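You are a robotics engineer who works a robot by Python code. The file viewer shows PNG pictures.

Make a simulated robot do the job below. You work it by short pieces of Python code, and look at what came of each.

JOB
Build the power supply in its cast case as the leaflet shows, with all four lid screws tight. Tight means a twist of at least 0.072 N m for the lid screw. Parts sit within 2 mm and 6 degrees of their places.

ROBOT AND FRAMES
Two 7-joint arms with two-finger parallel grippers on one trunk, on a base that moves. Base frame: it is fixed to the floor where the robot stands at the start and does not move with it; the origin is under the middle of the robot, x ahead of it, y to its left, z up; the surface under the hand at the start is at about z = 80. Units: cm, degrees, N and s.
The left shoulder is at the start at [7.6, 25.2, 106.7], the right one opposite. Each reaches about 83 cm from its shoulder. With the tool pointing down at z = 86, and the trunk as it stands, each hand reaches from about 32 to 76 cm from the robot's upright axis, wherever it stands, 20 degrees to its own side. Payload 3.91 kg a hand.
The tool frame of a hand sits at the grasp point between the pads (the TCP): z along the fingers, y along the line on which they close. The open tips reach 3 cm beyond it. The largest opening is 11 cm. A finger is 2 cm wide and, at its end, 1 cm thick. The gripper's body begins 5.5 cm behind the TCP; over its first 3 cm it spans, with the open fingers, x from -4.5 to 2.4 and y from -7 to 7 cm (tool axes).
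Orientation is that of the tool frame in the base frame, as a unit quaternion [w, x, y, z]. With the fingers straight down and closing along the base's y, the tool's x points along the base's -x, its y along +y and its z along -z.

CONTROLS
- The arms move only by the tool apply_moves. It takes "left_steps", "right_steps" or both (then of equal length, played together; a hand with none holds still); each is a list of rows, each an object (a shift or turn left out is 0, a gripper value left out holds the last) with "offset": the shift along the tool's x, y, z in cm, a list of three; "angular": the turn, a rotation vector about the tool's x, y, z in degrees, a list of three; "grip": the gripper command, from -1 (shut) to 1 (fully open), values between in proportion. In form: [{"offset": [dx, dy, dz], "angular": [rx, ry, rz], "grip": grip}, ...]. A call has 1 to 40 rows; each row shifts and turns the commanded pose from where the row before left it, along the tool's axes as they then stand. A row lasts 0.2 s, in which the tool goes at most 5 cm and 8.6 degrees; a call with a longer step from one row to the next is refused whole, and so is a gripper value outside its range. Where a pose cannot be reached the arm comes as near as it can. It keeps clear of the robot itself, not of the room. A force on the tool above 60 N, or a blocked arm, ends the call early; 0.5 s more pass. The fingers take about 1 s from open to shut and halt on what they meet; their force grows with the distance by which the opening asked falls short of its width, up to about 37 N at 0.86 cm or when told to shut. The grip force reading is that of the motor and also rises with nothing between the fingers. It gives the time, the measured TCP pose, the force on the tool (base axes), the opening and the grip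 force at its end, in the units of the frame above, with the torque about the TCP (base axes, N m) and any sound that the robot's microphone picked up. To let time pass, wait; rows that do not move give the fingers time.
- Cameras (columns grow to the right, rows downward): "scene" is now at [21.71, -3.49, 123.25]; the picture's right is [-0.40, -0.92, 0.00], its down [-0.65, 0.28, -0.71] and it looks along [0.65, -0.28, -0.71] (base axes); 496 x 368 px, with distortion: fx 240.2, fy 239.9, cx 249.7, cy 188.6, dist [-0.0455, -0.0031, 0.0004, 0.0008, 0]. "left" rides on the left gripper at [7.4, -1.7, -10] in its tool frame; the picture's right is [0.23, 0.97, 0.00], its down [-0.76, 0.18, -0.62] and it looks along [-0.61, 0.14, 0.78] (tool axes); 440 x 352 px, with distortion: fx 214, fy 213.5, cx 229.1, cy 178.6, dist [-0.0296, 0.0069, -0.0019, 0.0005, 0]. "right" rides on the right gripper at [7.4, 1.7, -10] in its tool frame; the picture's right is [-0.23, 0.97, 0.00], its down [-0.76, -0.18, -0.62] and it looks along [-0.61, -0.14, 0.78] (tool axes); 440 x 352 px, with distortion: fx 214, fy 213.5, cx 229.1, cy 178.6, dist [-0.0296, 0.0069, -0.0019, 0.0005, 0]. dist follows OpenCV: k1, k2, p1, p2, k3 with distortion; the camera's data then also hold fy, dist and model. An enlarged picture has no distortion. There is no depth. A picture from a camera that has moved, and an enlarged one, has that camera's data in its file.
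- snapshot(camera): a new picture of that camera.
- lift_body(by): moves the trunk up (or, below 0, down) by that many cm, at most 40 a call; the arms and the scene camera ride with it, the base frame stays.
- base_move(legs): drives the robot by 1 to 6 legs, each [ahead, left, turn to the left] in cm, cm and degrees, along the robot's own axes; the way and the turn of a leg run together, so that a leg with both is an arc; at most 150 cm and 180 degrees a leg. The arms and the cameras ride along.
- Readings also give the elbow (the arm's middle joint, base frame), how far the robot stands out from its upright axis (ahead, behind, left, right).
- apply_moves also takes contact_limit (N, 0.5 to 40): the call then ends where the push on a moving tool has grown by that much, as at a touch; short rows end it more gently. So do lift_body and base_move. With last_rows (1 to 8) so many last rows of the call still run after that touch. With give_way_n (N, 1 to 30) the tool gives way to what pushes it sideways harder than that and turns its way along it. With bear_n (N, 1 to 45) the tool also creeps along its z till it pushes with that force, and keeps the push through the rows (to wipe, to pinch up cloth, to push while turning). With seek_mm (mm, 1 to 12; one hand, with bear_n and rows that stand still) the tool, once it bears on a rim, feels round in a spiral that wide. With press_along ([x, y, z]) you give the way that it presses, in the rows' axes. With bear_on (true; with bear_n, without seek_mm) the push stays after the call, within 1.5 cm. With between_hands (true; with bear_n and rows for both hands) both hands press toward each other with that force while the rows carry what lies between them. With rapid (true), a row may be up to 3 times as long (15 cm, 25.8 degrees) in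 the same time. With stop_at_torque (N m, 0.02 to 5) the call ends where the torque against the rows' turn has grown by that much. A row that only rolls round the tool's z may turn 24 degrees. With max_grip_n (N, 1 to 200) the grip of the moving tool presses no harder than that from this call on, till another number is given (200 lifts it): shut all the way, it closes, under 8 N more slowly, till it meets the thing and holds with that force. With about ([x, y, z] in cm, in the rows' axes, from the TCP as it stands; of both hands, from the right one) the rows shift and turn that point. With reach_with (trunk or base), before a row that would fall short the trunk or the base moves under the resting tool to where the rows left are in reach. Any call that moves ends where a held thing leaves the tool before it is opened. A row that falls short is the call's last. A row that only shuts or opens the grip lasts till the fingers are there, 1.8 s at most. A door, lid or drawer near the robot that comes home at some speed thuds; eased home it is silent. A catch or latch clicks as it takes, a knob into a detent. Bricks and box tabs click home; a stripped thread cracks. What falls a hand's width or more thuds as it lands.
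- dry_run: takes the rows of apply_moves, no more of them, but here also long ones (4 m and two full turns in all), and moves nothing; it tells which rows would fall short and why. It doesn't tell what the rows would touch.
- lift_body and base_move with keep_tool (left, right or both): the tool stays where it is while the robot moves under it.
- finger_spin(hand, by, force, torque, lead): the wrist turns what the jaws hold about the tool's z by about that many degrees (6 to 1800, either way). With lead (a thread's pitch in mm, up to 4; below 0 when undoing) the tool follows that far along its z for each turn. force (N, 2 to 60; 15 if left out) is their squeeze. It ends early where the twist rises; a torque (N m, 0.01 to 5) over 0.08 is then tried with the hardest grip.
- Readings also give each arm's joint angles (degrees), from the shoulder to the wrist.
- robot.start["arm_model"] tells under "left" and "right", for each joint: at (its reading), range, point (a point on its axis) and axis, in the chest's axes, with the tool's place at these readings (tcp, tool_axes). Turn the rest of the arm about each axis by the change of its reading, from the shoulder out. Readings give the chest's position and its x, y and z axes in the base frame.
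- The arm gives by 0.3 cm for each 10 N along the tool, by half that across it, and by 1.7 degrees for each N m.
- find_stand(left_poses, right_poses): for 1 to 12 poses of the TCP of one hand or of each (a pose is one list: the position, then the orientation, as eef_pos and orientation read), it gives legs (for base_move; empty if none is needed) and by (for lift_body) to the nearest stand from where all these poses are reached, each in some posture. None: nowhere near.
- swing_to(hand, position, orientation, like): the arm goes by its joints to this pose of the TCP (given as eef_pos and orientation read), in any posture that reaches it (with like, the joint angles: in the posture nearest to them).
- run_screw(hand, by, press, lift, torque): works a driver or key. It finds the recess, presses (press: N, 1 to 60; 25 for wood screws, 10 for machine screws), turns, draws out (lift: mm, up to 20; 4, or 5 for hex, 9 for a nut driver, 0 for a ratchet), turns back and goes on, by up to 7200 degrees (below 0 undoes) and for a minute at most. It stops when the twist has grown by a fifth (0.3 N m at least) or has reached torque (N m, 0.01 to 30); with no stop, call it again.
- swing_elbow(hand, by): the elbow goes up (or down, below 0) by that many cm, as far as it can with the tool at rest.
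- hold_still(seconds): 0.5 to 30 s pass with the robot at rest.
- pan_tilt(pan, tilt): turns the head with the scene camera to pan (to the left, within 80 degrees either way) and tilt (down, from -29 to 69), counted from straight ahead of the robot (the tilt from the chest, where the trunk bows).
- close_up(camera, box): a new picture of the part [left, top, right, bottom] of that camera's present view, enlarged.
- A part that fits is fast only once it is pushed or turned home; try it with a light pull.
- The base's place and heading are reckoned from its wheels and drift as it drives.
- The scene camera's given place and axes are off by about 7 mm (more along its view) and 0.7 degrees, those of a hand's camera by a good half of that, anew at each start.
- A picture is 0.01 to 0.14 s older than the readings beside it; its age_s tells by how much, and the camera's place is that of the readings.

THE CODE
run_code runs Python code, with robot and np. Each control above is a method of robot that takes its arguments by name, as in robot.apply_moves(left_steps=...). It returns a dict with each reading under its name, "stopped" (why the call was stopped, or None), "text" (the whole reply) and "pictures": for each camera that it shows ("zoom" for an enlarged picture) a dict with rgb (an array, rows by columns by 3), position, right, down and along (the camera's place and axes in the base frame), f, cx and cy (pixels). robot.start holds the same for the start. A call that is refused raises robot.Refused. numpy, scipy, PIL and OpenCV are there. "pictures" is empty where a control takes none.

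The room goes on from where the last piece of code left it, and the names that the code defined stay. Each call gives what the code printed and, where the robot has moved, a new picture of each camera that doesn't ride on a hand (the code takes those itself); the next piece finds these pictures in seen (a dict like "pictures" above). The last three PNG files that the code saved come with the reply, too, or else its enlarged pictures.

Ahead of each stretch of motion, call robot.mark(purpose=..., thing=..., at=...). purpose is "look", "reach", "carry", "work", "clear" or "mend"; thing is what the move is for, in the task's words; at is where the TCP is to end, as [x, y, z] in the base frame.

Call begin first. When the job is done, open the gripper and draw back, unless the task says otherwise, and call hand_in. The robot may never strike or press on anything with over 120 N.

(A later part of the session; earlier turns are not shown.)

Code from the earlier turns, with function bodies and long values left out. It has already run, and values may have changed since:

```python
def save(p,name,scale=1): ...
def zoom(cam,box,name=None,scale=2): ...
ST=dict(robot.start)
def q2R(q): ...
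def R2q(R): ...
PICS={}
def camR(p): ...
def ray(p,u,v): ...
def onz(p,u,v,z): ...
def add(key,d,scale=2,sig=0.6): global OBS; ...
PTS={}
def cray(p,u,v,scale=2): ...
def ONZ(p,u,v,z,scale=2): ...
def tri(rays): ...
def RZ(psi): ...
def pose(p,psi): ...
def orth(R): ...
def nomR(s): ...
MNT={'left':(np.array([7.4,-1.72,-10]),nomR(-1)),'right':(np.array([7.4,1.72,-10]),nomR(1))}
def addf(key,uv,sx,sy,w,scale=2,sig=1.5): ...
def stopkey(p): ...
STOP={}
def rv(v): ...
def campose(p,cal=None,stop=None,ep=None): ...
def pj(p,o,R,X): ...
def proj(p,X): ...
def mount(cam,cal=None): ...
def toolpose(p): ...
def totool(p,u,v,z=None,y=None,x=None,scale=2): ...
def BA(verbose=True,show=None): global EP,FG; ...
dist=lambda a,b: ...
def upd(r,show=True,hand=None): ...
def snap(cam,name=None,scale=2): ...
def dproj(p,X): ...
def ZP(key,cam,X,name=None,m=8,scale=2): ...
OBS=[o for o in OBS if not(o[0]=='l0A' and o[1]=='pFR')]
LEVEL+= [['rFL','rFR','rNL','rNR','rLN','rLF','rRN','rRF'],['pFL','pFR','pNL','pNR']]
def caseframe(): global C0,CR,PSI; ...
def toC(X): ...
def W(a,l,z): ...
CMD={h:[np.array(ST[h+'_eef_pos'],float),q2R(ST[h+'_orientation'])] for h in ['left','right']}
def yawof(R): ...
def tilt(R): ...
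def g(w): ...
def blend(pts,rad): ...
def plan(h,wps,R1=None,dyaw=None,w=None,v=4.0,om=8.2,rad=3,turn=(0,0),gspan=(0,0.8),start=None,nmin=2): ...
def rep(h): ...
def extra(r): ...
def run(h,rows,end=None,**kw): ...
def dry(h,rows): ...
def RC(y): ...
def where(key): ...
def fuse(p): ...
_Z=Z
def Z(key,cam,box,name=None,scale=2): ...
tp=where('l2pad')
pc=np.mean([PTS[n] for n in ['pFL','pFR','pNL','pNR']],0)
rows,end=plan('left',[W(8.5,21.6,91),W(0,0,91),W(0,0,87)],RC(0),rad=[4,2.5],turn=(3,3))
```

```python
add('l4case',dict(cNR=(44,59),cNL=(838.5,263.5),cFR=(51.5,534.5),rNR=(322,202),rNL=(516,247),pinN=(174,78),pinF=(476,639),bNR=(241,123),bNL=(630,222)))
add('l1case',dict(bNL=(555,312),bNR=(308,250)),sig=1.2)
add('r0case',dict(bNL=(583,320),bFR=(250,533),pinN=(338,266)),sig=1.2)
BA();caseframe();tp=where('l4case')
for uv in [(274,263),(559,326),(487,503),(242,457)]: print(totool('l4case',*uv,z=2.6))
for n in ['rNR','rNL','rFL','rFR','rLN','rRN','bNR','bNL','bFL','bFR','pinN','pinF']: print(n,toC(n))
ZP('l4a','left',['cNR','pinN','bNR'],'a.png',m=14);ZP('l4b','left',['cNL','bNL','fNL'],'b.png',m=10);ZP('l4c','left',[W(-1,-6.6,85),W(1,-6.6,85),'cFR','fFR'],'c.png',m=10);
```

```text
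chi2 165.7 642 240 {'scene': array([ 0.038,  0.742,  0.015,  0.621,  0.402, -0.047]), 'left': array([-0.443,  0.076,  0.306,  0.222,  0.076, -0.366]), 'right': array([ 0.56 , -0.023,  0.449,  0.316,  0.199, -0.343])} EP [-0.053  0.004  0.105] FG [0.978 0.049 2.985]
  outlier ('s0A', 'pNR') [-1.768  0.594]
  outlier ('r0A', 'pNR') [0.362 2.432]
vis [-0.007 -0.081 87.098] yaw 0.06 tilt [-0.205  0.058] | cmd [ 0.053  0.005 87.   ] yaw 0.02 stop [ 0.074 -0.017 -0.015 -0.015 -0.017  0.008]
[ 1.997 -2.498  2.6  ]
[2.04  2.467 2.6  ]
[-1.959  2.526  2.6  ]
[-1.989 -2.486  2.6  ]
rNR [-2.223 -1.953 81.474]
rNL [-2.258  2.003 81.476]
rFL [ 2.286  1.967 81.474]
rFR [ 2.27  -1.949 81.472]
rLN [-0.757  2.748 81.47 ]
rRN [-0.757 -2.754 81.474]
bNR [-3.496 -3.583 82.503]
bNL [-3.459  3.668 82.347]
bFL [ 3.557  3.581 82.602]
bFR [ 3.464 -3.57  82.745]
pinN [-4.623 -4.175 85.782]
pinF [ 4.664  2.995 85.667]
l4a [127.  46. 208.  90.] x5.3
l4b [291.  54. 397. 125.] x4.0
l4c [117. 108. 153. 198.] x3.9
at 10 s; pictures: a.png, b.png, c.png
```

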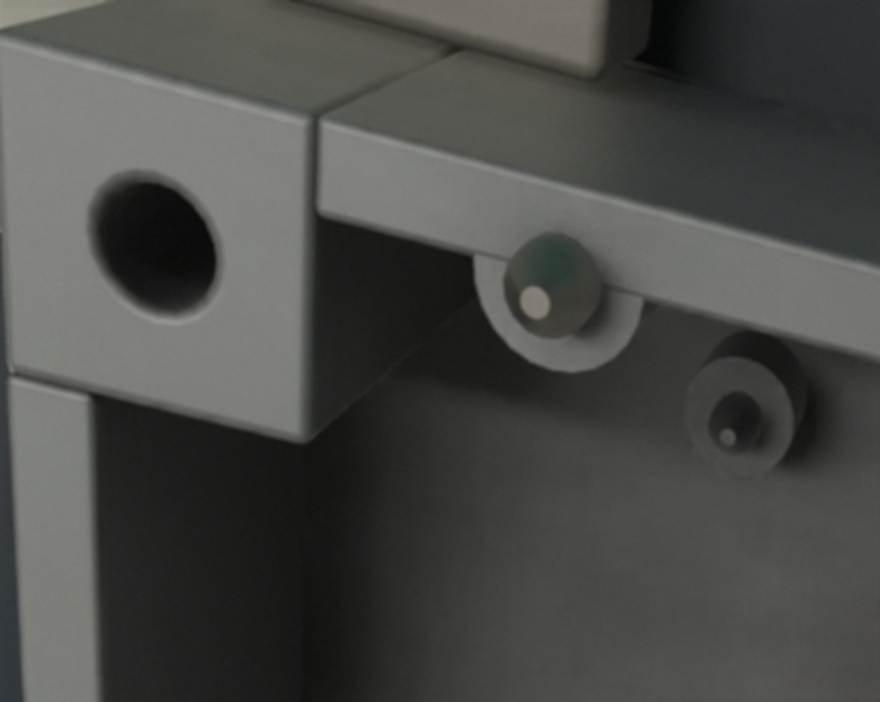

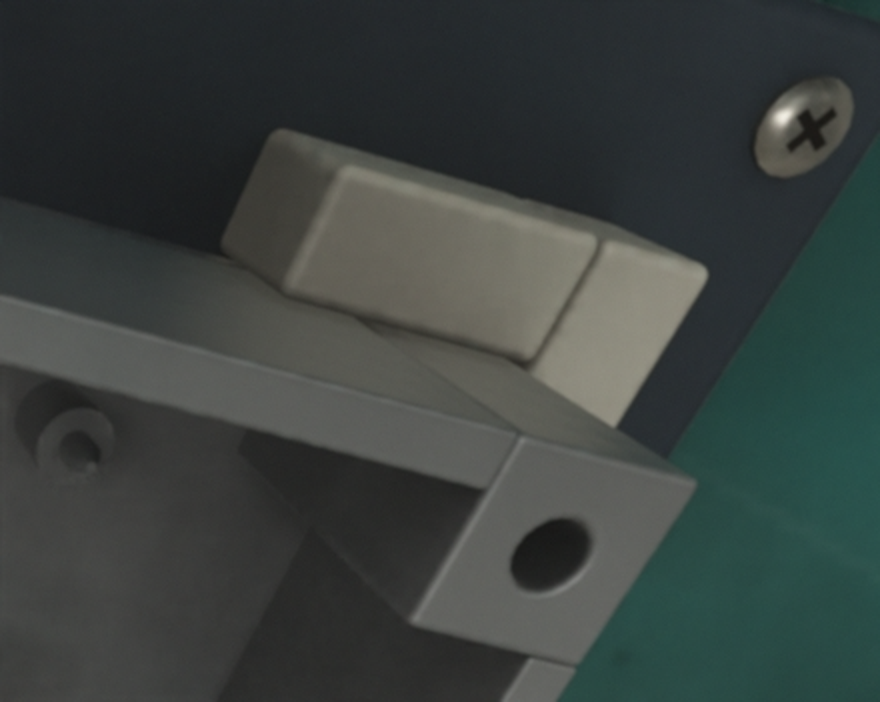

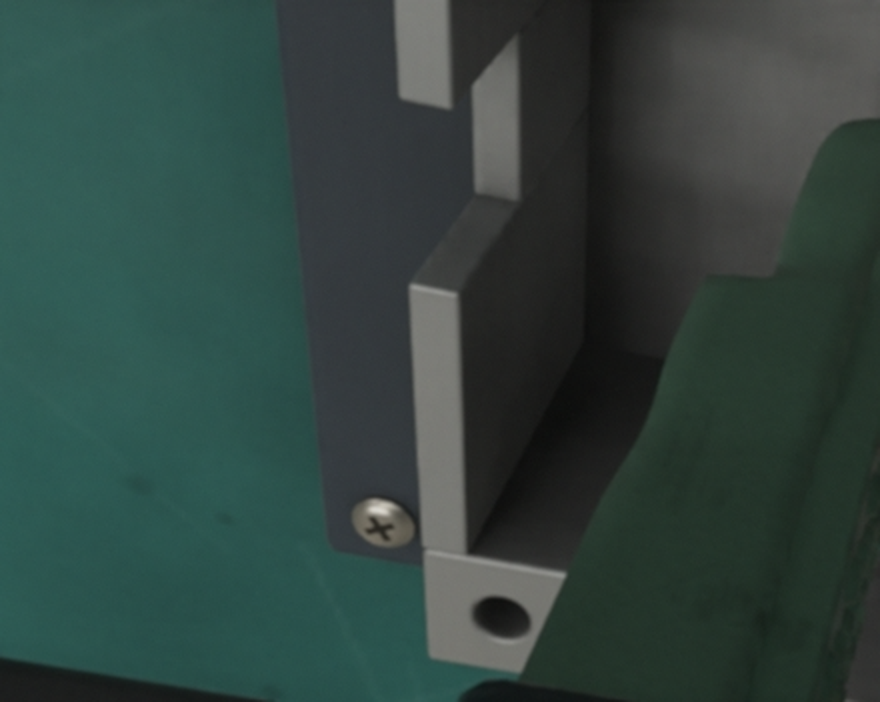

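```python
add('l4a',dict(cNR=(155,246),pinN=(534.5,302),bNR=(727.5,437)),sig=0.7)
add('l4b',dict(cNL=(552.5,555.5),fNL=(812,130),bNL=(91,468)),sig=0.7)
add('l4c',dict(cFR=(501.5,617.5),fFR=(379.5,528)),sig=0.7)
OBS=[o for o in OBS if not(o[0]=='l4case' and o[1] in('bNL','bNR','pinN'))]
LEVEL+=[['bNL','bNR','bFL','bFR'],['pinN','pinF']]
BA();caseframe();tp=where('l4case');ZT=C0[2];print('top',ZT)
for n in ['rNR','rNL','rFL','rFR','rLN','rRN','bNR','bNL','bFL','bFR','pinN','pinF']: print(n,toC(n))
for uv in [(399,99),(452,108),(410,285),(459,292)]: print('notchR',toC(ONZ('l4c',*uv,ZT)))
for uv in [(741,447),(759,452),(696,513),(713,518)]: print('notchL',toC(ONZ('l4case',*uv,ZT)))
for z in [ZT-1.4,ZT-1.5,ZT-1.6]: print('notch bottom',toC(ONZ('l4c',475,195,z)))
def descend(h,X,R=None,fine=0.5,over=0.3,step=0.08,v=0.5):
    X=np.array(X,float)
    rows,e=plan(h,[X+[0,0,fine]],R,v=v,nmin=1)
    n=int(np.ceil((fine+over)/step));d=e[1].T@np.array([0,0,-(fine+over)/n])
    return rows+[{'offset':d.tolist()}]*n,[X-[0,0,over],e[1]]
CMD['left']=tp
rows,end=descend('left',W(0.01,0,84.5),RC(0))
r=run('left',rows,end,contact_limit=4)
ZP('l5case','left',['cNL','cNR','rFL','rFR'],'b.png',m=8);ZP('s5case','scene',['rFL','rFR','rNL','rNR'],'c.png',m=16);
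```

```text
chi2 178.2 658 240 {'scene': array([ 0.027,  0.769,  0.017,  0.655,  0.417, -0.038]), 'left': array([-0.431,  0.071,  0.306,  0.2  ,  0.038, -0.383]), 'right': array([ 0.558, -0.02 ,  0.451,  0.327,  0.204, -0.339])} EP [-0.045  0.006  0.105] FG [0.978 0.048 2.985]
  outlier ('s0A', 'pNR') [-1.749  0.594]
  outlier ('r0A', 'pNR') [0.375 2.43 ]
  outlier ('l0case', 'bFL') [-2.504  0.047]
vis [-0.01  -0.084 87.082] yaw 0.08 tilt [-0.17   0.017] | cmd [ 0.044  0.005 87.   ] yaw 0.03 stop [ 0.076 -0.014 -0.034 -0.066 -0.036  0.02 ]
top 85.11135317051281
rNR [-2.227 -1.957 81.479]
rNL [-2.262  1.994 81.481]
rFL [ 2.282  1.967 81.479]
rFR [ 2.266 -1.949 81.478]
rLN [-0.761  2.749 81.475]
rRN [-0.761 -2.753 81.479]
bNR [-3.505 -3.589 82.679]
bNL [-3.502  3.576 82.678]
bFL [ 3.505  3.596 82.679]
bFR [ 3.499 -3.591 82.682]
pinN [-4.6   -4.187 85.702]
pinF [ 4.633  2.99  85.695]
notchR [-0.802 -6.682 85.111]
notchR [-0.822 -6.298 85.111]
notchR [ 0.817 -6.673 85.111]
notchR [ 0.791 -6.289 85.111]
notchL [-0.852  6.296 85.111]
notchL [-0.83   6.675 85.111]
notchL [ 0.756  6.254 85.111]
notchL [ 0.792  6.639 85.111]
notch bottom [ 0.695 -6.615 83.711]
notch bottom [ 0.754 -6.648 83.611]
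notch bottom [ 0.812 -6.682 83.511]
t 13.7 left meas [-0.002  0.003 84.59 ] yaw 0.04 tilt [0. 0.] | cmd [-0.002  0.003 84.59 ] yaw 0.04
  F [-0.488  0.461  0.1  ] T [ 0.029 -0.021  0.02 ] w 4.96 gf 9.6 q [121.3, -2.0, -94.6, 78.0, 90.4, -85.4, 80.2] chest [5.6, -2.11, 107.7]
  >> stopped in row 17 (left hand): the force on the tool changed by as much as was asked; the commanded pose now lies on the row's line, as far along as the tool got ["left joints allow a turn about the tool's z of: [250.0, -90.0]", "stopped in row 17 (left hand): the force on the tool changed by as much as was asked; the commanded pose now lies on the row's line, as far along as the tool got"]
l5case [112.  62. 390. 185.] x1.6
s5case [188. 211. 246. 267.] x6.5
at 14 s; pictures: scene, b.png, c.png
```

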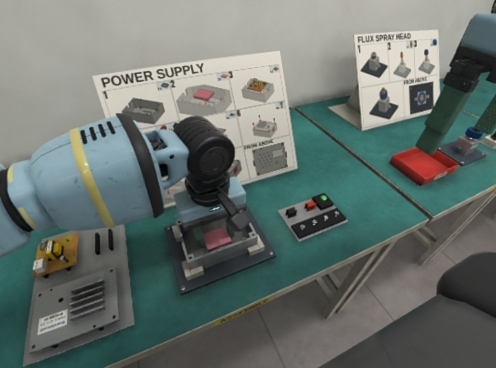

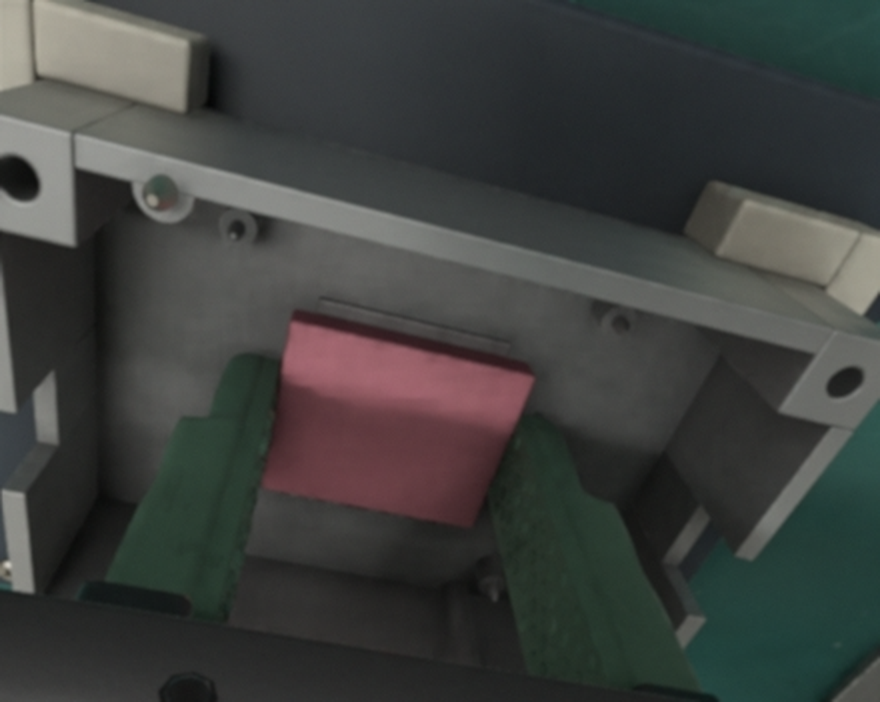

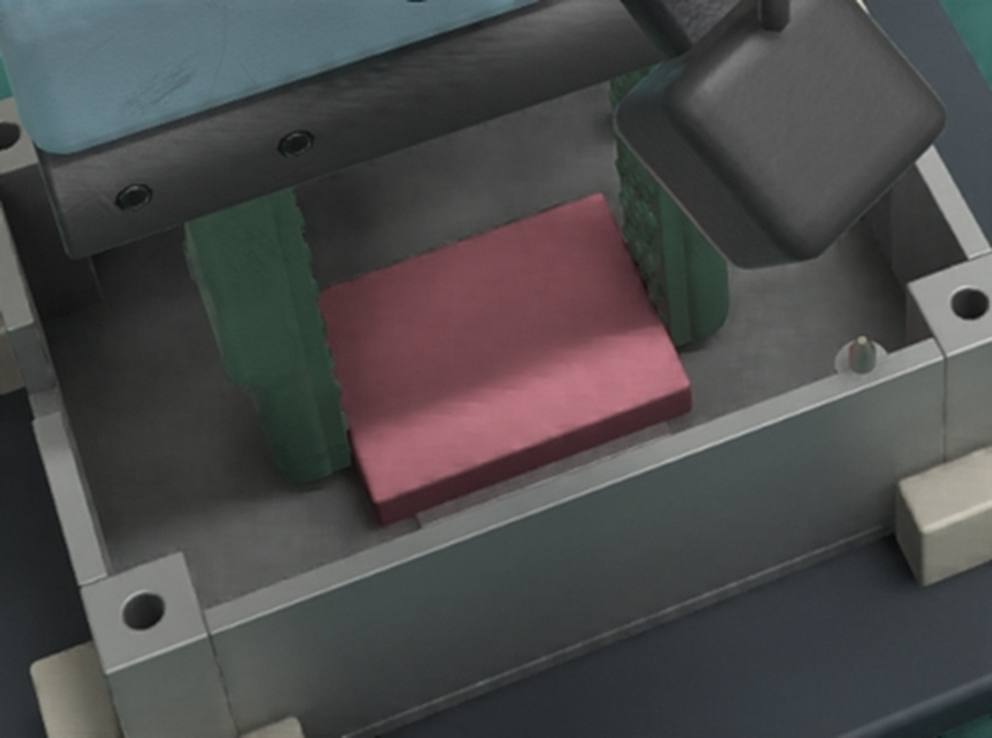

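```python
add('l5case',dict(cNL=(845.5,382),pinN=(153,200),bNR=(232,233),bNL=(627,328)),sig=0.7)
add('s5case',dict(cNL=(143.5,611),cNR=(969,303),pinN=(862,340)),sig=0.7)
robot.mark(purpose='clear',thing='pink pad',at=W(0,0,90).tolist())
r=run('left',[{'grip':g(5.8)}],CMD['left'])
bc=(PTS['bhFR']+PTS['bhNL'])/2; trc=np.mean([PTS[n] for n in ['trFR','trFL','trNR','trNL']],0);print(toC(bc),toC(trc))
B=toC(bc)
rows,end=plan('left',[W(0,0,91),W(B[0],B[1],91),W(B[0],B[1],88.2)],RC(0),w=4.2,rad=[2.5,2.5],gspan=(0.45,0.8))
if 'every row' in dry('left',rows):
    robot.mark(purpose='reach',thing='circuit board',at=W(B[0],B[1],85.4).tolist())
    r=run('left',rows,end)
    ZP('l6brd','left',['bhNL','bhNR','bhFR',W(12.7,33.9,81.6)],'a.png',m=14)
    ZP('l6A','left',['lFL','lFR','tFR','bhNL'],'b.png',m=10)
    ZP('s6case','scene',['cFL','cFR','cNL','cNR'],'c.png',m=8)
```

```text
t 14.2 left meas [ 0.008  0.006 84.59 ] yaw 0.04 tilt [0. 0.] | cmd [-0.002  0.003 84.59 ] yaw 0.04
  F [-0.811 -0.403  0.4  ] T [ 0.02  -0.025  0.01 ] w 5.86 gf 0.0 q [121.3, -2.0, -94.6, 78.0, 90.4, -85.4, 80.2] chest [5.6, -2.11, 107.7]
  >> None ['left_mean force: [-0.07, 0.07, 0.18]', 'right_mean force: [-0.19, -0.11, -0.02]', "left joints allow a turn about the tool's z of: [250.0, -90.0]"]
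[ 9.062 30.253 81.629] [ 9.025 30.224 84.165]
13 rows: every row is in reach
t 17.4 left meas [ 9.101 30.416 88.22 ] yaw -0.20 tilt [ 0.285 -0.299] | cmd [ 9.062 30.253 88.2  ] yaw 0.00
  F [ 0.146 -0.692 -0.3  ] T [-0.034 -0.023 -0.02 ] w 4.11 gf 0.0 q [124.0, 38.0, -92.1, 87.4, 91.6, -88.9, 49.5] chest [5.6, -2.11, 107.71]
  >> None ["left joints allow a turn about the tool's z of: [220.0, -120.0]"]
l6brd [171.  51. 305. 182.] x2.7
l6A [ 71.   0. 306. 160.] x1.8
s6case [171. 196. 261. 266.] x5.2
at 17 s; pictures: scene, a.png, b.png, c.png
```

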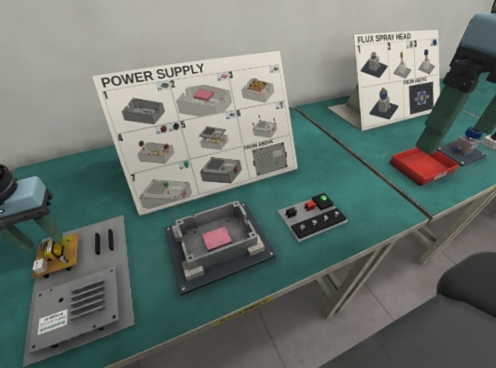

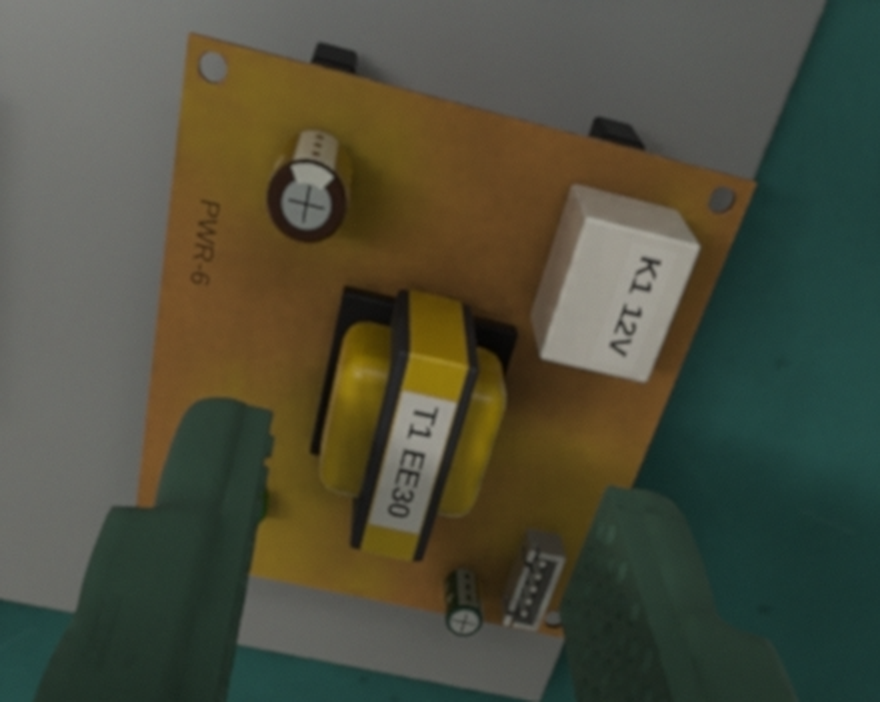

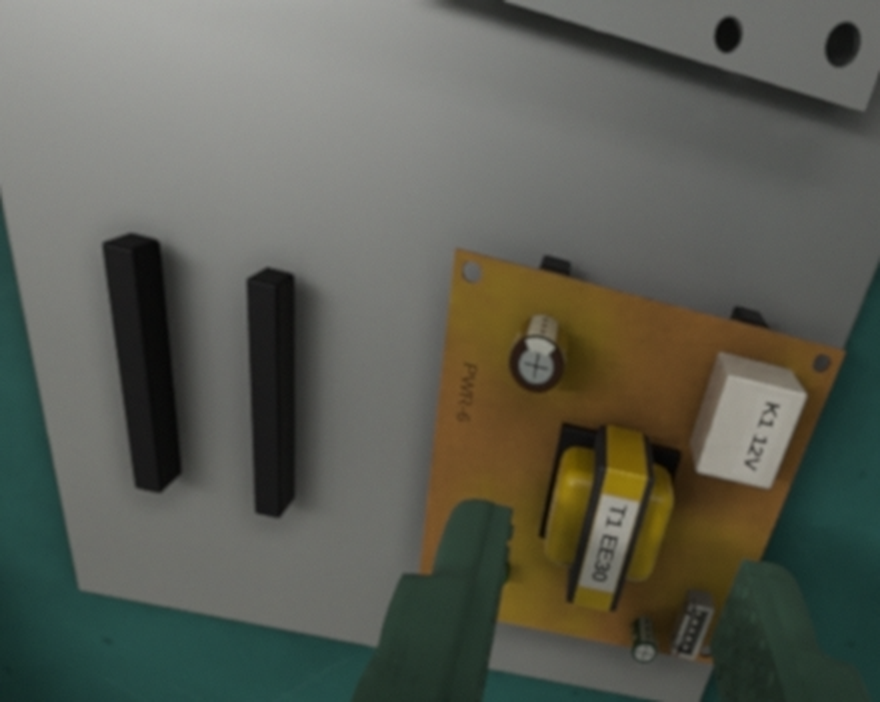

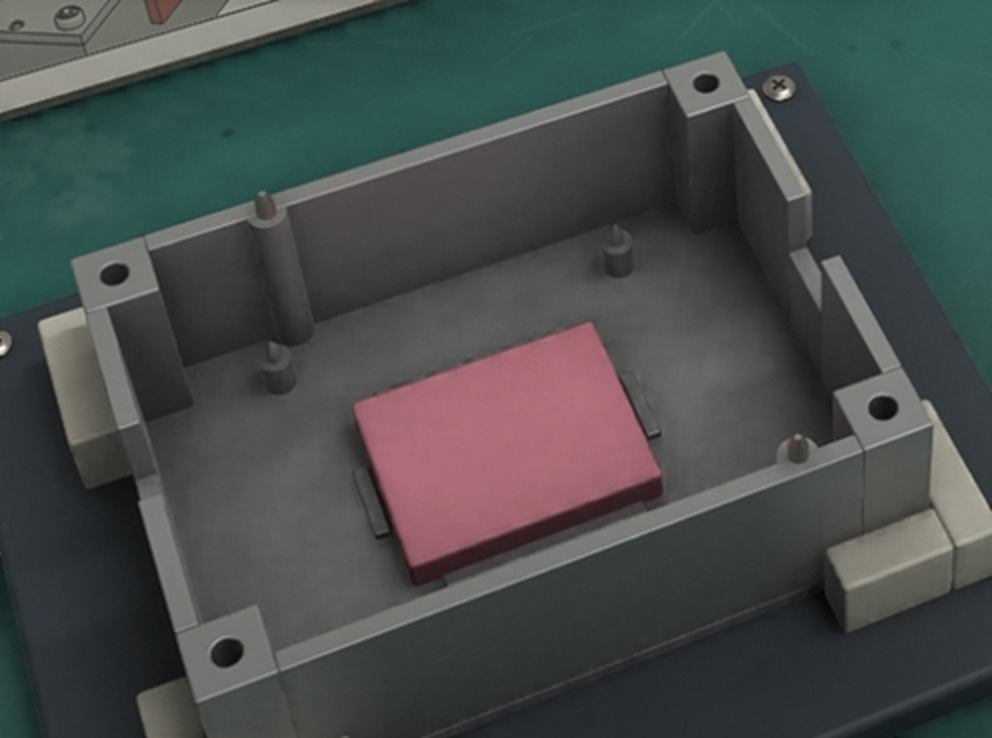

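```python
add('l6brd',dict(bhNR=(213,66.5),bhNL=(721.5,199),capB=(306,204),capG=(465,622),trNR=(409,356),trNL=(468,369),trFR=(360,549),trFL=(412,559),reNL=(699,245),reFL=(647,381),reFR=(540,358)),sig=0.8)
add('l6A',dict(lpF=(728,34),lFL=(843,44),tFR=(79,590),bhNR=(472,272),bhNL=(822,363)))
add('s6case',dict(cFL=(114.5,274),cFR=(706.5,83),cNL=(227,653),cNR=(882.5,407),fFR=(779,85),pinN=(799,436),pinF=(262,192),bFL=(272,341),bFR=(616,224)))
BA();caseframe();tp=where('l6brd')
print([toC(ONZ('s6case',*uv,ZT-3.15)) for uv in [(353,405),(592,322),(662,477),(412,568)]])
bc=(PTS['bhFR']+PTS['bhNL'])/2;B=toC(bc);print(B,[toC(n) for n in ['bhFR','bhNR','bhNL']])
CMD['left']=tp
rows,end=plan('left',[W(B[0],B[1],B[2]+0.8+3)],RC(0),v=1.2)
r=run('left',rows+[{'grip':-1}],end,max_grip_n=18)
ZP('l7brd','left',['bhNL','bhNR','bhFR',W(12.7,33.9,81.6)],'a.png',m=14)
ZP('s7brd','scene',['bhNL','bhNR','bhFR',W(12.7,33.9,81.6)],'b.png',m=10);
```

```text
chi2 209.5 746 264 {'scene': array([ 0.039,  0.764,  0.036,  0.626,  0.415, -0.058]), 'left': array([-0.443,  0.067,  0.314,  0.191,  0.078, -0.378]), 'right': array([ 0.555, -0.013,  0.459,  0.358,  0.212, -0.346])} EP [-0.069 -0.015  0.122] FG [0.977 0.045 2.985]
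  outlier ('s0A', 'pNR') [-1.722  0.596]
  outlier ('r0A', 'pNR') [0.369 2.427]
  outlier ('l0case', 'bFL') [-2.666  0.065]
vis [ 9.147 30.449 88.205] yaw -0.15 tilt [ 0.252 -0.148] | cmd [ 9.094 30.266 88.2  ] yaw -0.02 stop [ 0.042 -0.009 -0.039  0.038 -0.067 -0.022]
[array([ 1.912,  2.491, 81.961]), array([ 1.904, -2.452, 81.961]), array([-2.066, -2.428, 81.961]), array([-2.028,  2.501, 81.961])]
[ 9.053 30.247 81.618] [array([12.668, 26.744, 81.618]), array([ 5.435, 26.737, 81.621]), array([ 5.437, 33.749, 81.617])]
t 19.9 left meas [ 9.037 30.107 85.4  ] yaw 0.02 tilt [-0.246  0.073] | cmd [ 9.053 30.247 85.418] yaw 0.00
  F [-0.573  0.11   0.1  ] T [0.006 0.013 0.   ] w 2.25 gf 17.9 q [121.2, 37.3, -92.6, 87.0, 89.7, -87.0, 50.0] chest [5.6, -2.11, 107.71]
  >> None ["left joints allow a turn about the tool's z of: [220.0, -120.0]"]
l7brd [169.  62. 319. 201.] x2.5
s7brd [ 24. 224.  86. 286.] x5.5
at 20 s; pictures: scene, a.png, b.png
```

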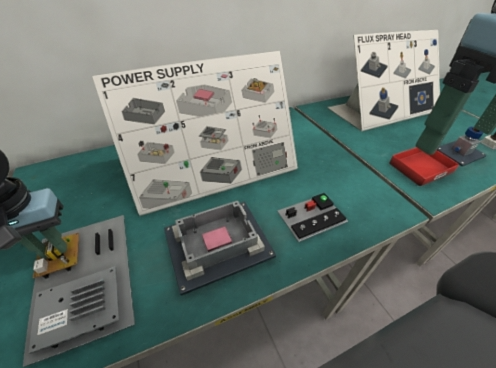

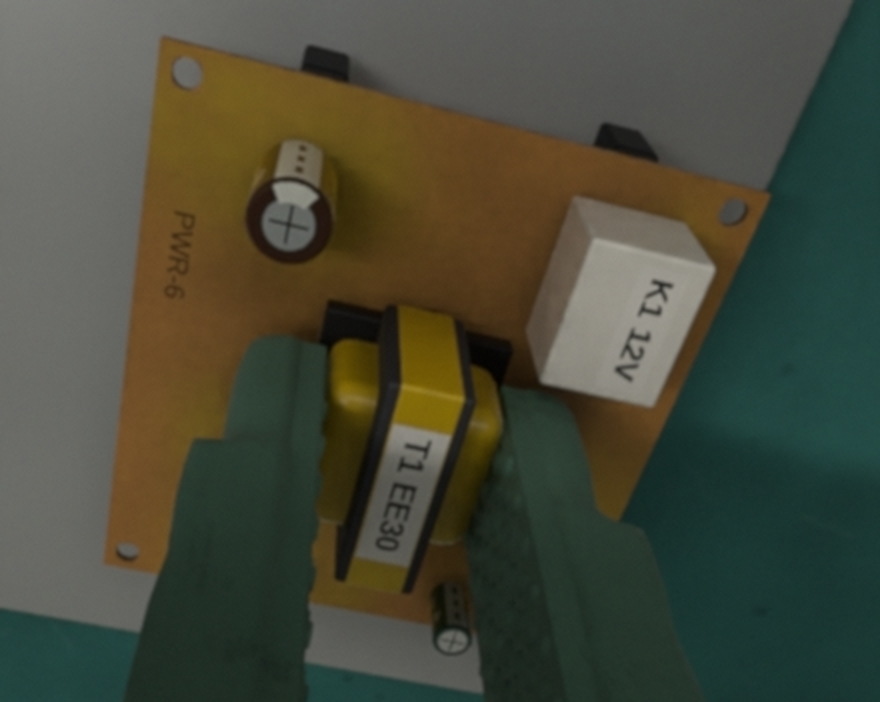

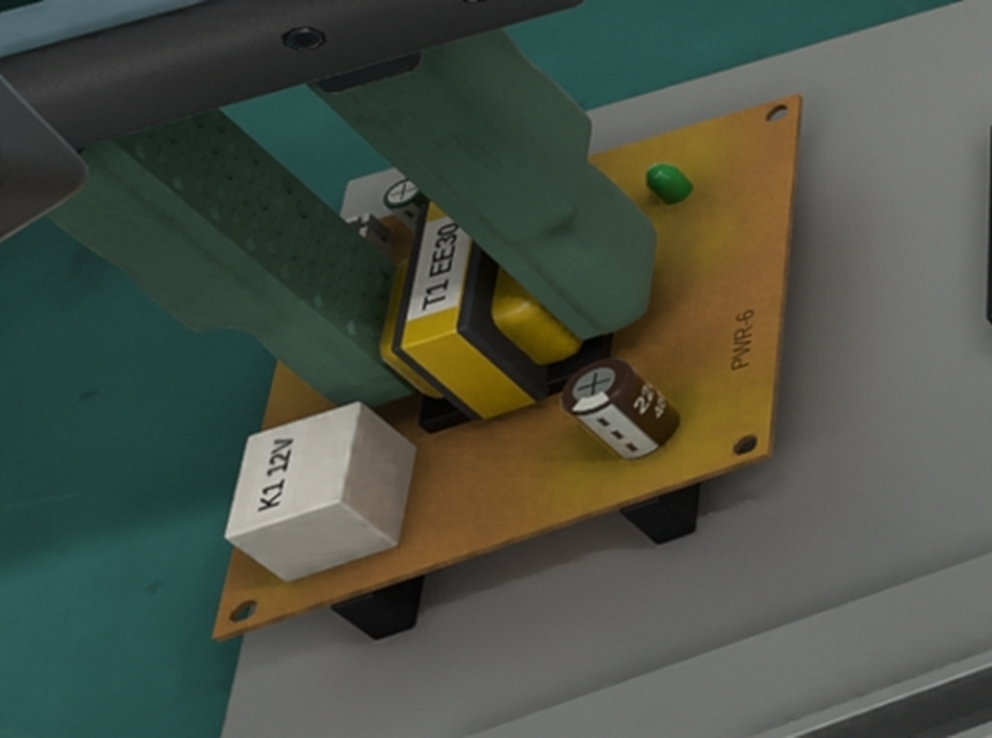

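```python
for uv in [(187.5,73),(733.5,211),(127.5,551)]: print(totool('l7brd',*uv,z=3.8))
rows,end=plan('left',[W(B[0],B[1],92),W(0,0,92.3),W(0,0,89.6)],RC(-90),rad=[4,2.3],turn=(2.5,2),v=3.6)
rows2,end=plan('left',[W(0,0,87.4)],start=end,v=1.0,nmin=1)
rows=rows+rows2
print([round(float(np.linalg.norm(r['offset'])),2) for r in rows])
if 'every row' in dry('left',rows):
    robot.mark(purpose='carry',thing='circuit board',at=W(0,0,86.1).tolist())
    r=run('left',rows,end)
    snap('left','a.png')
    ZP('l8case','left',['cFL','cNL','bNR','bFR'],'b.png',m=14)
    ZP('s8case','scene',['cFL','cFR','cNL','cNR'],'c.png',m=8)
```

```text
[ 3.623 -3.486  3.8  ]
[3.627 3.502 3.8  ]
[-3.602 -3.5    3.8  ]
[0.56, 1.69, 2.44, 2.8, 2.9, 2.91, 2.91, 2.91, 2.91, 2.91, 2.91, 2.91, 2.91, 2.35, 1.62, 0.56, 0.18, 0.53, 0.78, 0.53, 0.18]
21 rows: every row is in reach
t 24.5 left meas [ 0.013 -0.142 87.32 ] yaw -89.58 tilt [0.131 0.188] | cmd [ 0.   0.  87.4] yaw -90.00
  F [-0.11  -0.573 -0.6  ] T [ 0.003 -0.009 -0.02 ] w 2.24 gf 17.6 q [122.3, -2.3, -91.2, 77.7, 90.6, -89.1, -9.4] chest [5.45, -2.05, 107.86]
  >> None ["left joints allow a turn about the tool's z of: [160.0, -180.0]"]
l8case [166.   4. 361. 191.] x1.8
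s8case [171. 196. 261. 266.] x5.2
at 25 s; pictures: scene, a.png, b.png, c.png
```

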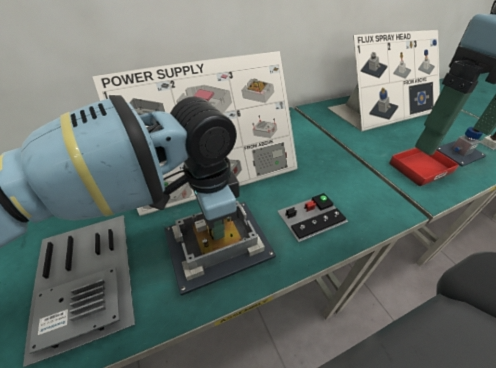

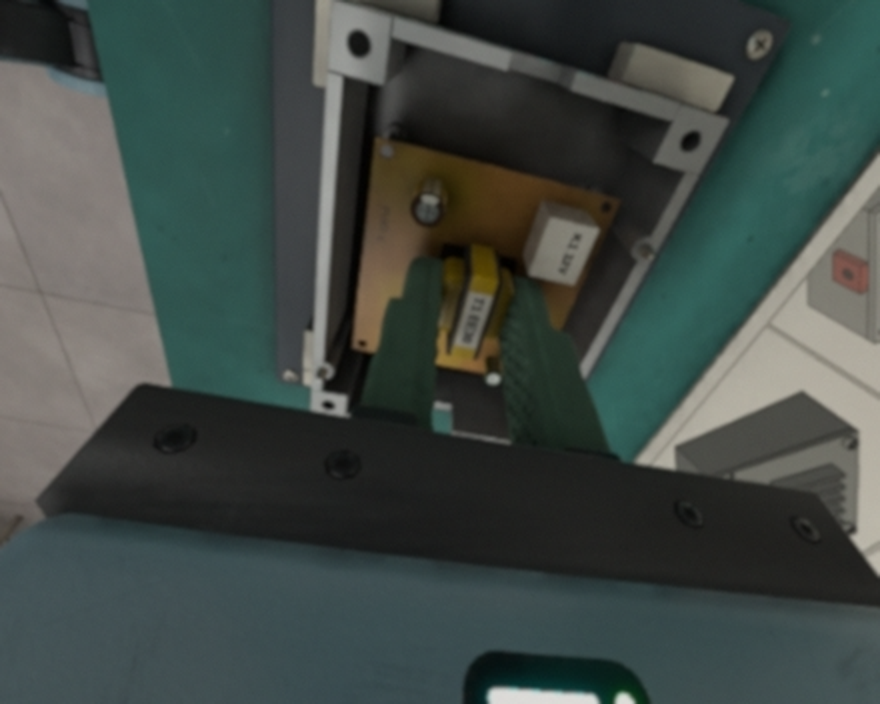

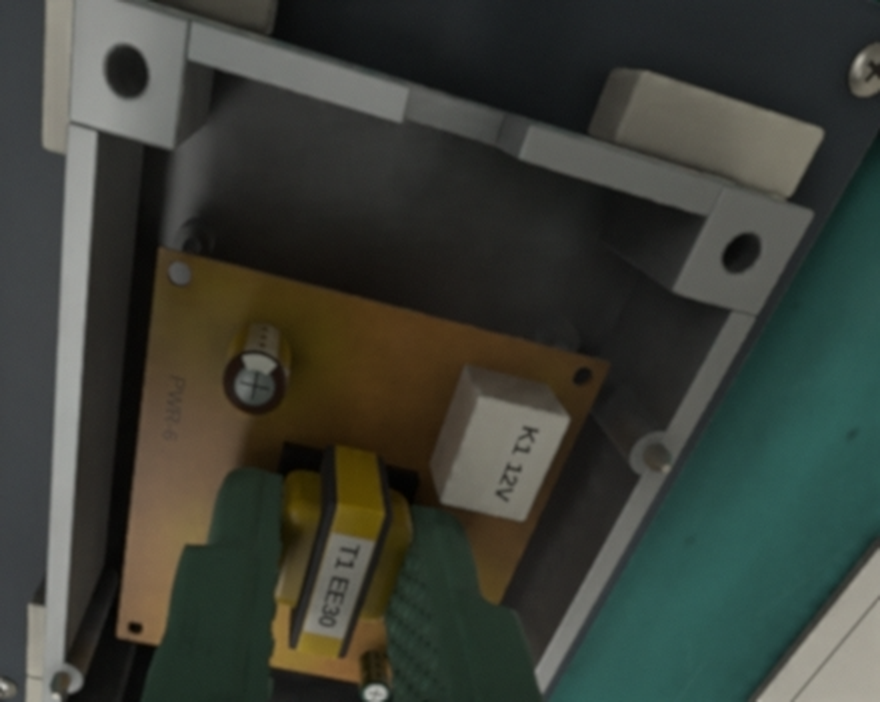

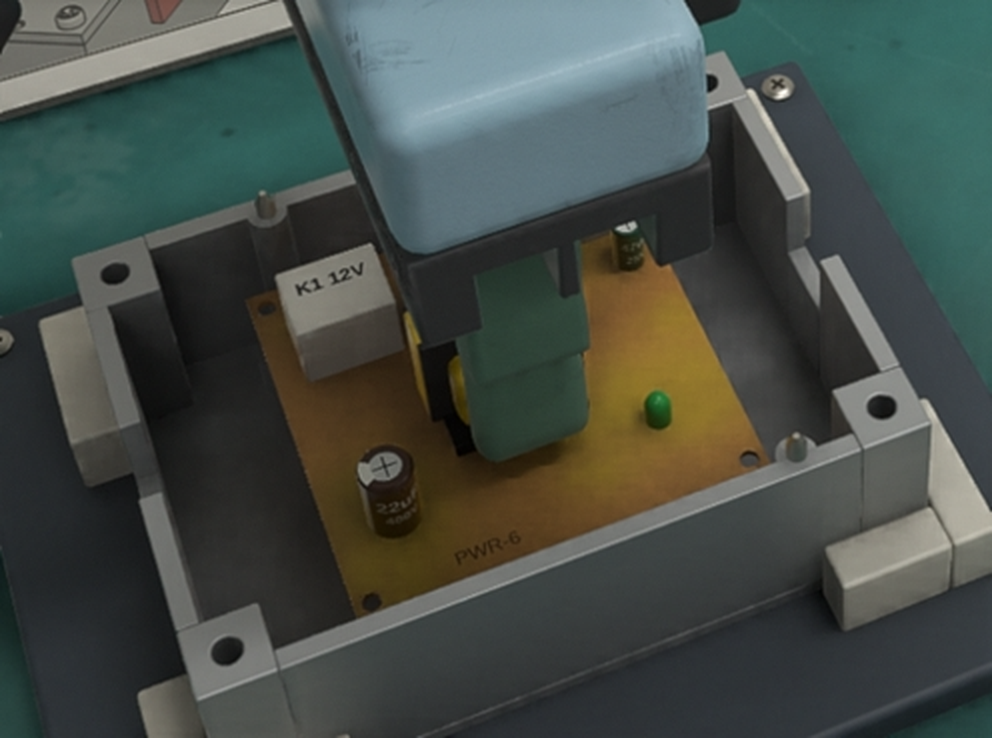

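```python
add('l8case',dict(cNL=(127,71),cFL=(741.5,252.5),pinF=(664,469),pinN=(57,696),h8NL=(179.5,273),h8FL=(582.5,376),h8NR=(135,628)),sig=0.7)
add('s8case',dict(cFL=(115.5,273),cNL=(227.5,650.5),cNR=(881.5,406),fFR=(778,84),pinN=(797,433),pinF=(262,191),h8NL=(372.5,602),h8FL=(267,308),h8NR=(750,458.5)),sig=0.7)
BA();caseframe();tp=where('l8case')
for n in ['h8NL','h8FL','h8NR','bNL','bFL','bNR']: print(n,toC(n))
for uv in [(179.5,273),(582.5,376),(135,628)]:
    x=totool('l8case',*uv,z=3.8);print(x,toC(tp[0]+tp[1]@x))
for uv in [(404,122),(408,87),(520,157),(531,123)]: print('notchL',toC(ONZ('l8case',*uv,C0[2])))
```

```text
chi2 219.0 790 285 {'scene': array([ 0.051,  0.747,  0.005,  0.609,  0.424, -0.063]), 'left': array([-0.445,  0.075,  0.274,  0.204,  0.082, -0.372]), 'right': array([ 0.557, -0.006,  0.423,  0.367,  0.21 , -0.347])} EP [-0.074 -0.021  0.123] FG [0.98  0.06  2.987]
  outlier ('s0A', 'pNR') [-1.72   0.598]
  outlier ('r0A', 'pNR') [0.364 2.42 ]
  outlier ('l0case', 'bFL') [-2.674  0.055]
vis [ 0.031 -0.163 87.428] yaw -89.61 tilt [0.049 0.33 ] | cmd [ 0.023  0.012 87.4  ] yaw -90.00 stop [ 0.015  0.029  0.043  0.002 -0.021 -0.026]
h8NL [-3.49   3.47  83.638]
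h8FL [ 3.511  3.515 83.659]
h8NR [-3.455 -3.738 83.674]
bNL [-3.505  3.582 82.664]
bFL [ 3.516  3.578 82.665]
bNR [-3.5   -3.598 82.666]
[ 3.644 -3.5    3.8  ] [-3.491  3.479 83.646]
[3.63  3.505 3.8  ] [ 3.514  3.513 83.652]
[-3.643 -3.514  3.8  ] [-3.455 -3.808 83.604]
notchL [-0.78   6.318 85.126]
notchL [-0.844  6.679 85.126]
notchL [ 0.825  6.319 85.126]
notchL [ 0.814  6.699 85.126]
at 25 s; pictures: none, as the robot has not moved
```

```python
CMD['left']=tp
rows,end=descend('left',W(0.01,-0.035,86.0),RC(-90),fine=0.75,over=0.3,step=0.1,v=0.35)
r=run('left',rows,end,contact_limit=5)
ZP('l9case','left',['cFL','cNL','bNR','bFR'],'b.png',m=14)
ZP('l9a','left',['bNL','bFL'],'a.png',m=14)
ZP('s9case','scene',['cFL','cFR','cNL','cNR'],'c.png',m=8);
```

```text
t 27.8 left meas [-0.03   0.049 85.93 ] yaw -90.15 tilt [-0.038 -0.253] | cmd [-0.03   0.049 85.93 ] yaw -90.15
  F [0.188 0.069 1.1  ] T [ 0.064 -0.03   0.   ] w 2.24 gf 17.4 q [120.9, -1.8, -91.7, 78.1, 89.4, -88.0, -10.0] chest [5.44, -2.05, 107.86]
  >> stopped in row 14 (left hand): the force on the tool changed by as much as was asked; the commanded pose now lies on the row's line, as far along as the tool got ["left joints allow a turn about the tool's z of: [160.0, -180.0]", "stopped in row 14 (left hand): the force on the tool changed by as much as was asked; the commanded pose now lies on the row's line, as far along as the tool got"]
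l9case [157.   9. 371. 203.] x1.8
l9a [177.  61. 319. 118.] x3.1
s9case [171. 196. 261. 266.] x5.2
at 28 s; pictures: scene, b.png, a.png, c.png
```

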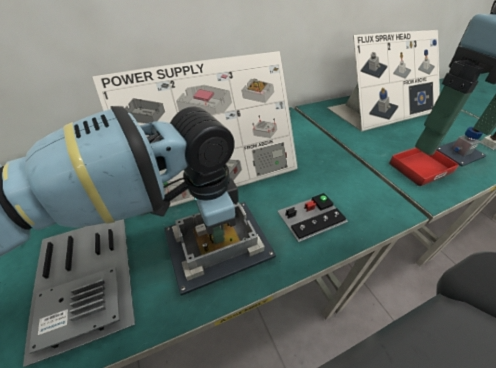

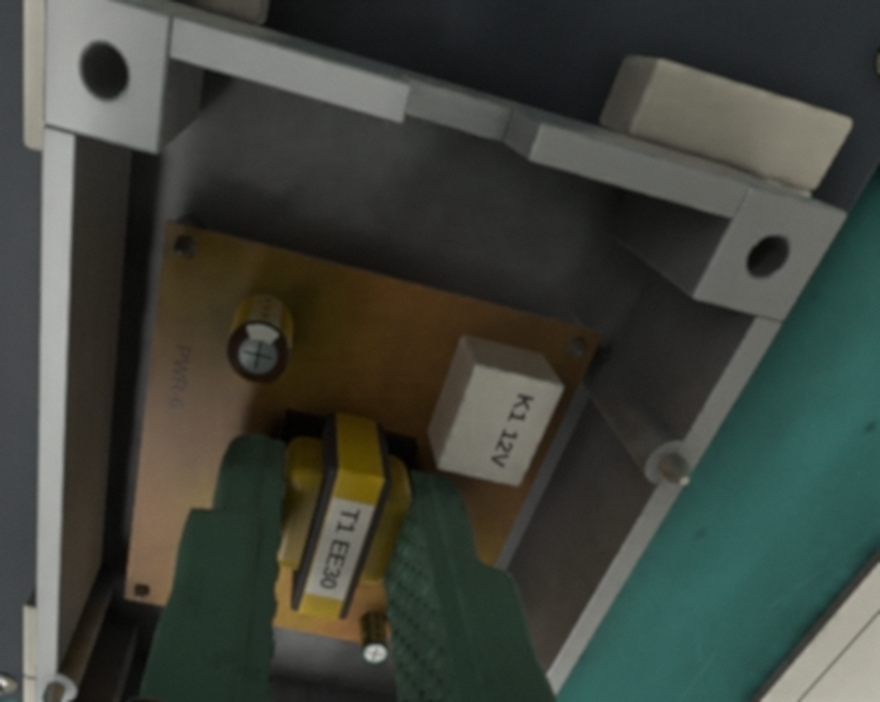

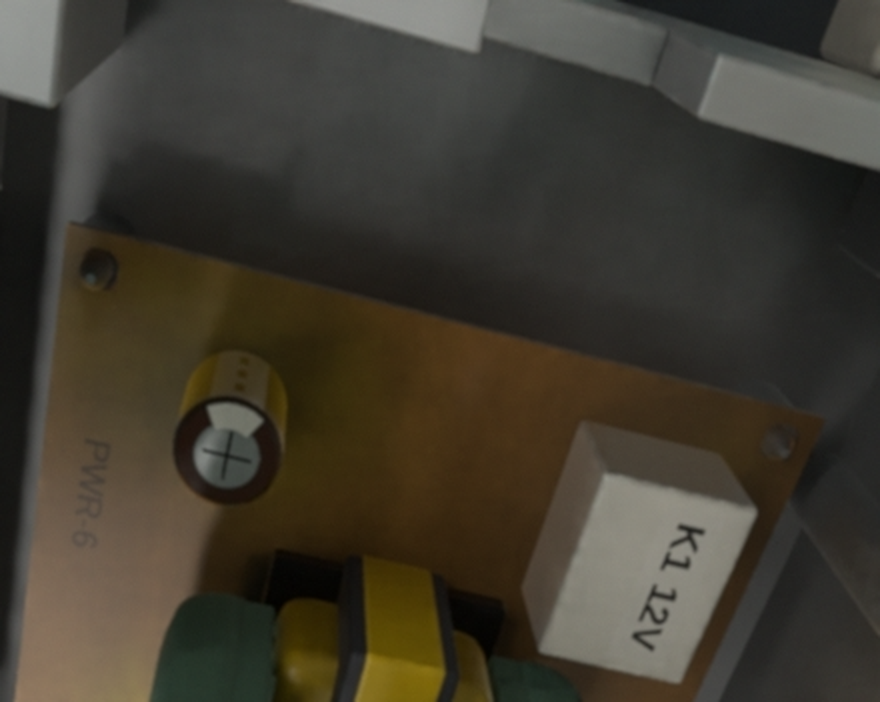

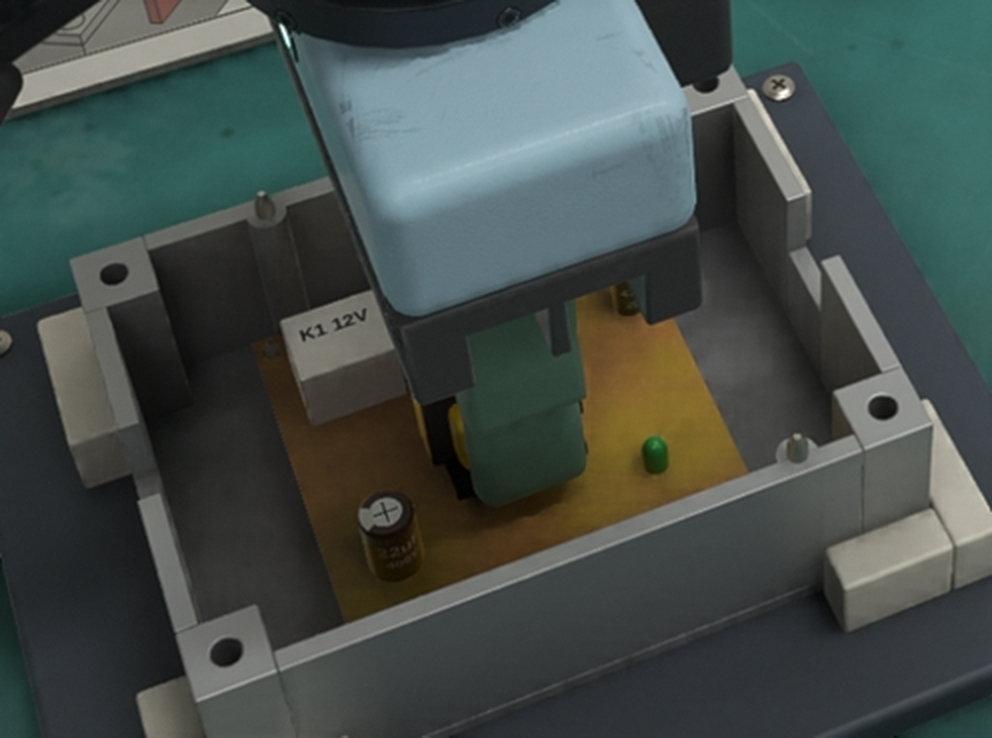

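```python
add('l9case',dict(cNL=(104.5,70),cFL=(768.5,256),pinF=(685,480)),sig=0.7)
add('s0A',dict(finFL=(448,370),finFR=(624,362),finNL=(418,520),finNR=(609,510)),sig=1)
add('l1A',dict(finNR=(408,199),finNL=(541,232),finFR=(353,330),finFL=(475,360)),sig=1)
add('l0A',dict(finNR=(437,187),finNL=(543,267),finFR=(372,297),finFL=(476,367)),sig=1)
for n in ['finFL','finFR','finNL','finNR']:
    X,e=tri([cray(o[0],o[2],o[3],1) for o in OBS if o[1]==n]);print(n,toC(X),np.round(e,2))
def T(*a):
    X,e=tri([cray(k,u,v) for k,u,v in a]);return toC(X),np.round(e,2)
print('red hole',T(('s0gr',597,389),('r1C',436,494),('s1C',470,235),('r0C',400,479)))
print('blk hole',T(('s0gr',235,406),('r1C',721,438),('s1C',235,317),('r0C',665,517)))
print('red core FL',T(('s0gr',537,305),('r1C',493,553),('s1C',415,185),('r0C',433,546)))
print('red core FR',T(('s0gr',645,298),('r1C',407,567),('s1C',485,158),('r0C',352,535)))
print('blk core FL',T(('s0gr',177,321),('r1C',780,495),('s1C',180,268),('r0C',697,582)))
print('blk core FR',T(('s0gr',285,314),('r1C',695,510),('s1C',252,240),('r0C',618,571)))
print('green top',T(('s0gr',864,283),('r1C',236,602),('s1C',623,107),('r0C',186,513)))
cur=[np.array(ST['left_eef_pos']),q2R(ST['left_orientation'])]
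r1,e1=plan('left',[W(0,0,91),W(-3.5,25,91),W(-3.5,25,85)],RC(-90),start=cur,v=10)
r2,e2=plan('left',[W(-3.5,25,92),W(0,1,92),W(0,1,88.5)],RC(90),dyaw=180,start=e1,turn=(2.5,2))
dry('left',r1+r2);
```

```text
finFL [-1.059 26.396 82.931] [0.04 0.06 0.04]
finFR [-1.106 21.24  83.008] [0.02 0.01 0.03]
finNL [-5.938 26.34  83.061] [0.04 0.05 0.02]
finNR [-5.928 21.208 82.995] [0.04 0.07 0.1 ]
red hole (array([ -0.593, -22.533,  81.304]), array([0.01, 0.02, 0.02, 0.01]))
blk hole (array([ -0.562, -17.505,  81.317]), array([0.02, 0.01, 0.02, 0.02]))
red core FL (array([  0.292, -21.759,  82.135]), array([0.05, 0.06, 0.03, 0.03]))
red core FR (array([  0.282, -23.28 ,  82.156]), array([0.03, 0.02, 0.01, 0.03]))
blk core FL (array([  0.283, -16.745,  82.161]), array([0.03, 0.02, 0.02, 0.04]))
blk core FR (array([  0.261, -18.23 ,  82.213]), array([0.02, 0.04, 0.01, 0.04]))
green top (array([  0.287, -26.363,  82.205]), array([0.01, 0.01, 0.  , 0.01]))
34 rows: every row is in reach
at 28 s; pictures: scene
```

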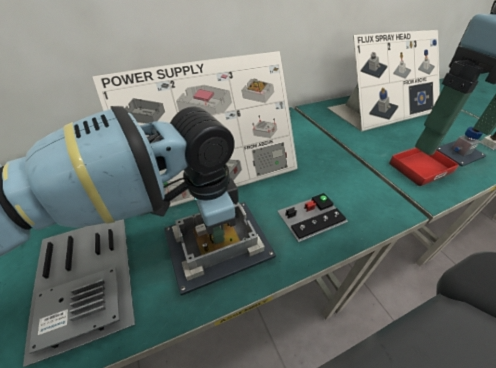

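```python
robot.mark(purpose='clear',thing='circuit board',at=W(0,0,91).tolist())
r=run('left',[{'grip':g(3.4)}],CMD['left'])
rows,end=plan('left',[W(0,0,91),W(-3.5,25.1,91),W(-3.5,25.1,87.3)],RC(-90),w=6.6,rad=[2.3,2.5],gspan=(0.4,0.8))
robot.mark(purpose='reach',thing='lid',at=W(-3.5,25.1,87.3).tolist())
r=run('left',rows,end)
ZP('l10lid','left',['lFL','lNL','lFR','lNR'],'a.png',m=14)
ZP('s10case','scene',['cFL','cFR','cNL','cNR'],'c.png',m=8);
```

```text
t 28.3 left meas [-0.03   0.049 85.92 ] yaw -90.15 tilt [-0.038 -0.253] | cmd [-0.03   0.049 85.93 ] yaw -90.15
  F [ 0.069 -0.188 -0.6  ] T [0.009 0.003 0.02 ] w 3.43 gf 0.1 q [120.9, -1.8, -91.7, 78.1, 89.4, -88.0, -9.9] chest [5.45, -2.05, 107.86]
  >> None ['left_mean force: [0.09, 0.11, 0.22]', 'right_mean force: [0.11, 0.05, 0.16]', "left joints allow a turn about the tool's z of: [160.0, -180.0]"]
t 31.2 left meas [-3.411 25.29  87.41 ] yaw -90.31 tilt [ 0.028 -0.16 ] | cmd [-3.5 25.1 87.3] yaw -90.00
  F [-0.359  0.401  0.3  ] T [-0.003  0.009  0.   ] w 6.66 gf 0.2 q [121.3, 42.2, -89.4, 116.5, 89.7, -90.2, -15.6] chest [5.56, -2.05, 107.54]
  >> None ["left joints allow a turn about the tool's z of: [150.0, -180.0]"]
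l10lid [159.   0. 343. 200.] x1.7
s10case [171. 195. 261. 266.] x5.2
at 31 s; pictures: scene, a.png, c.png
```

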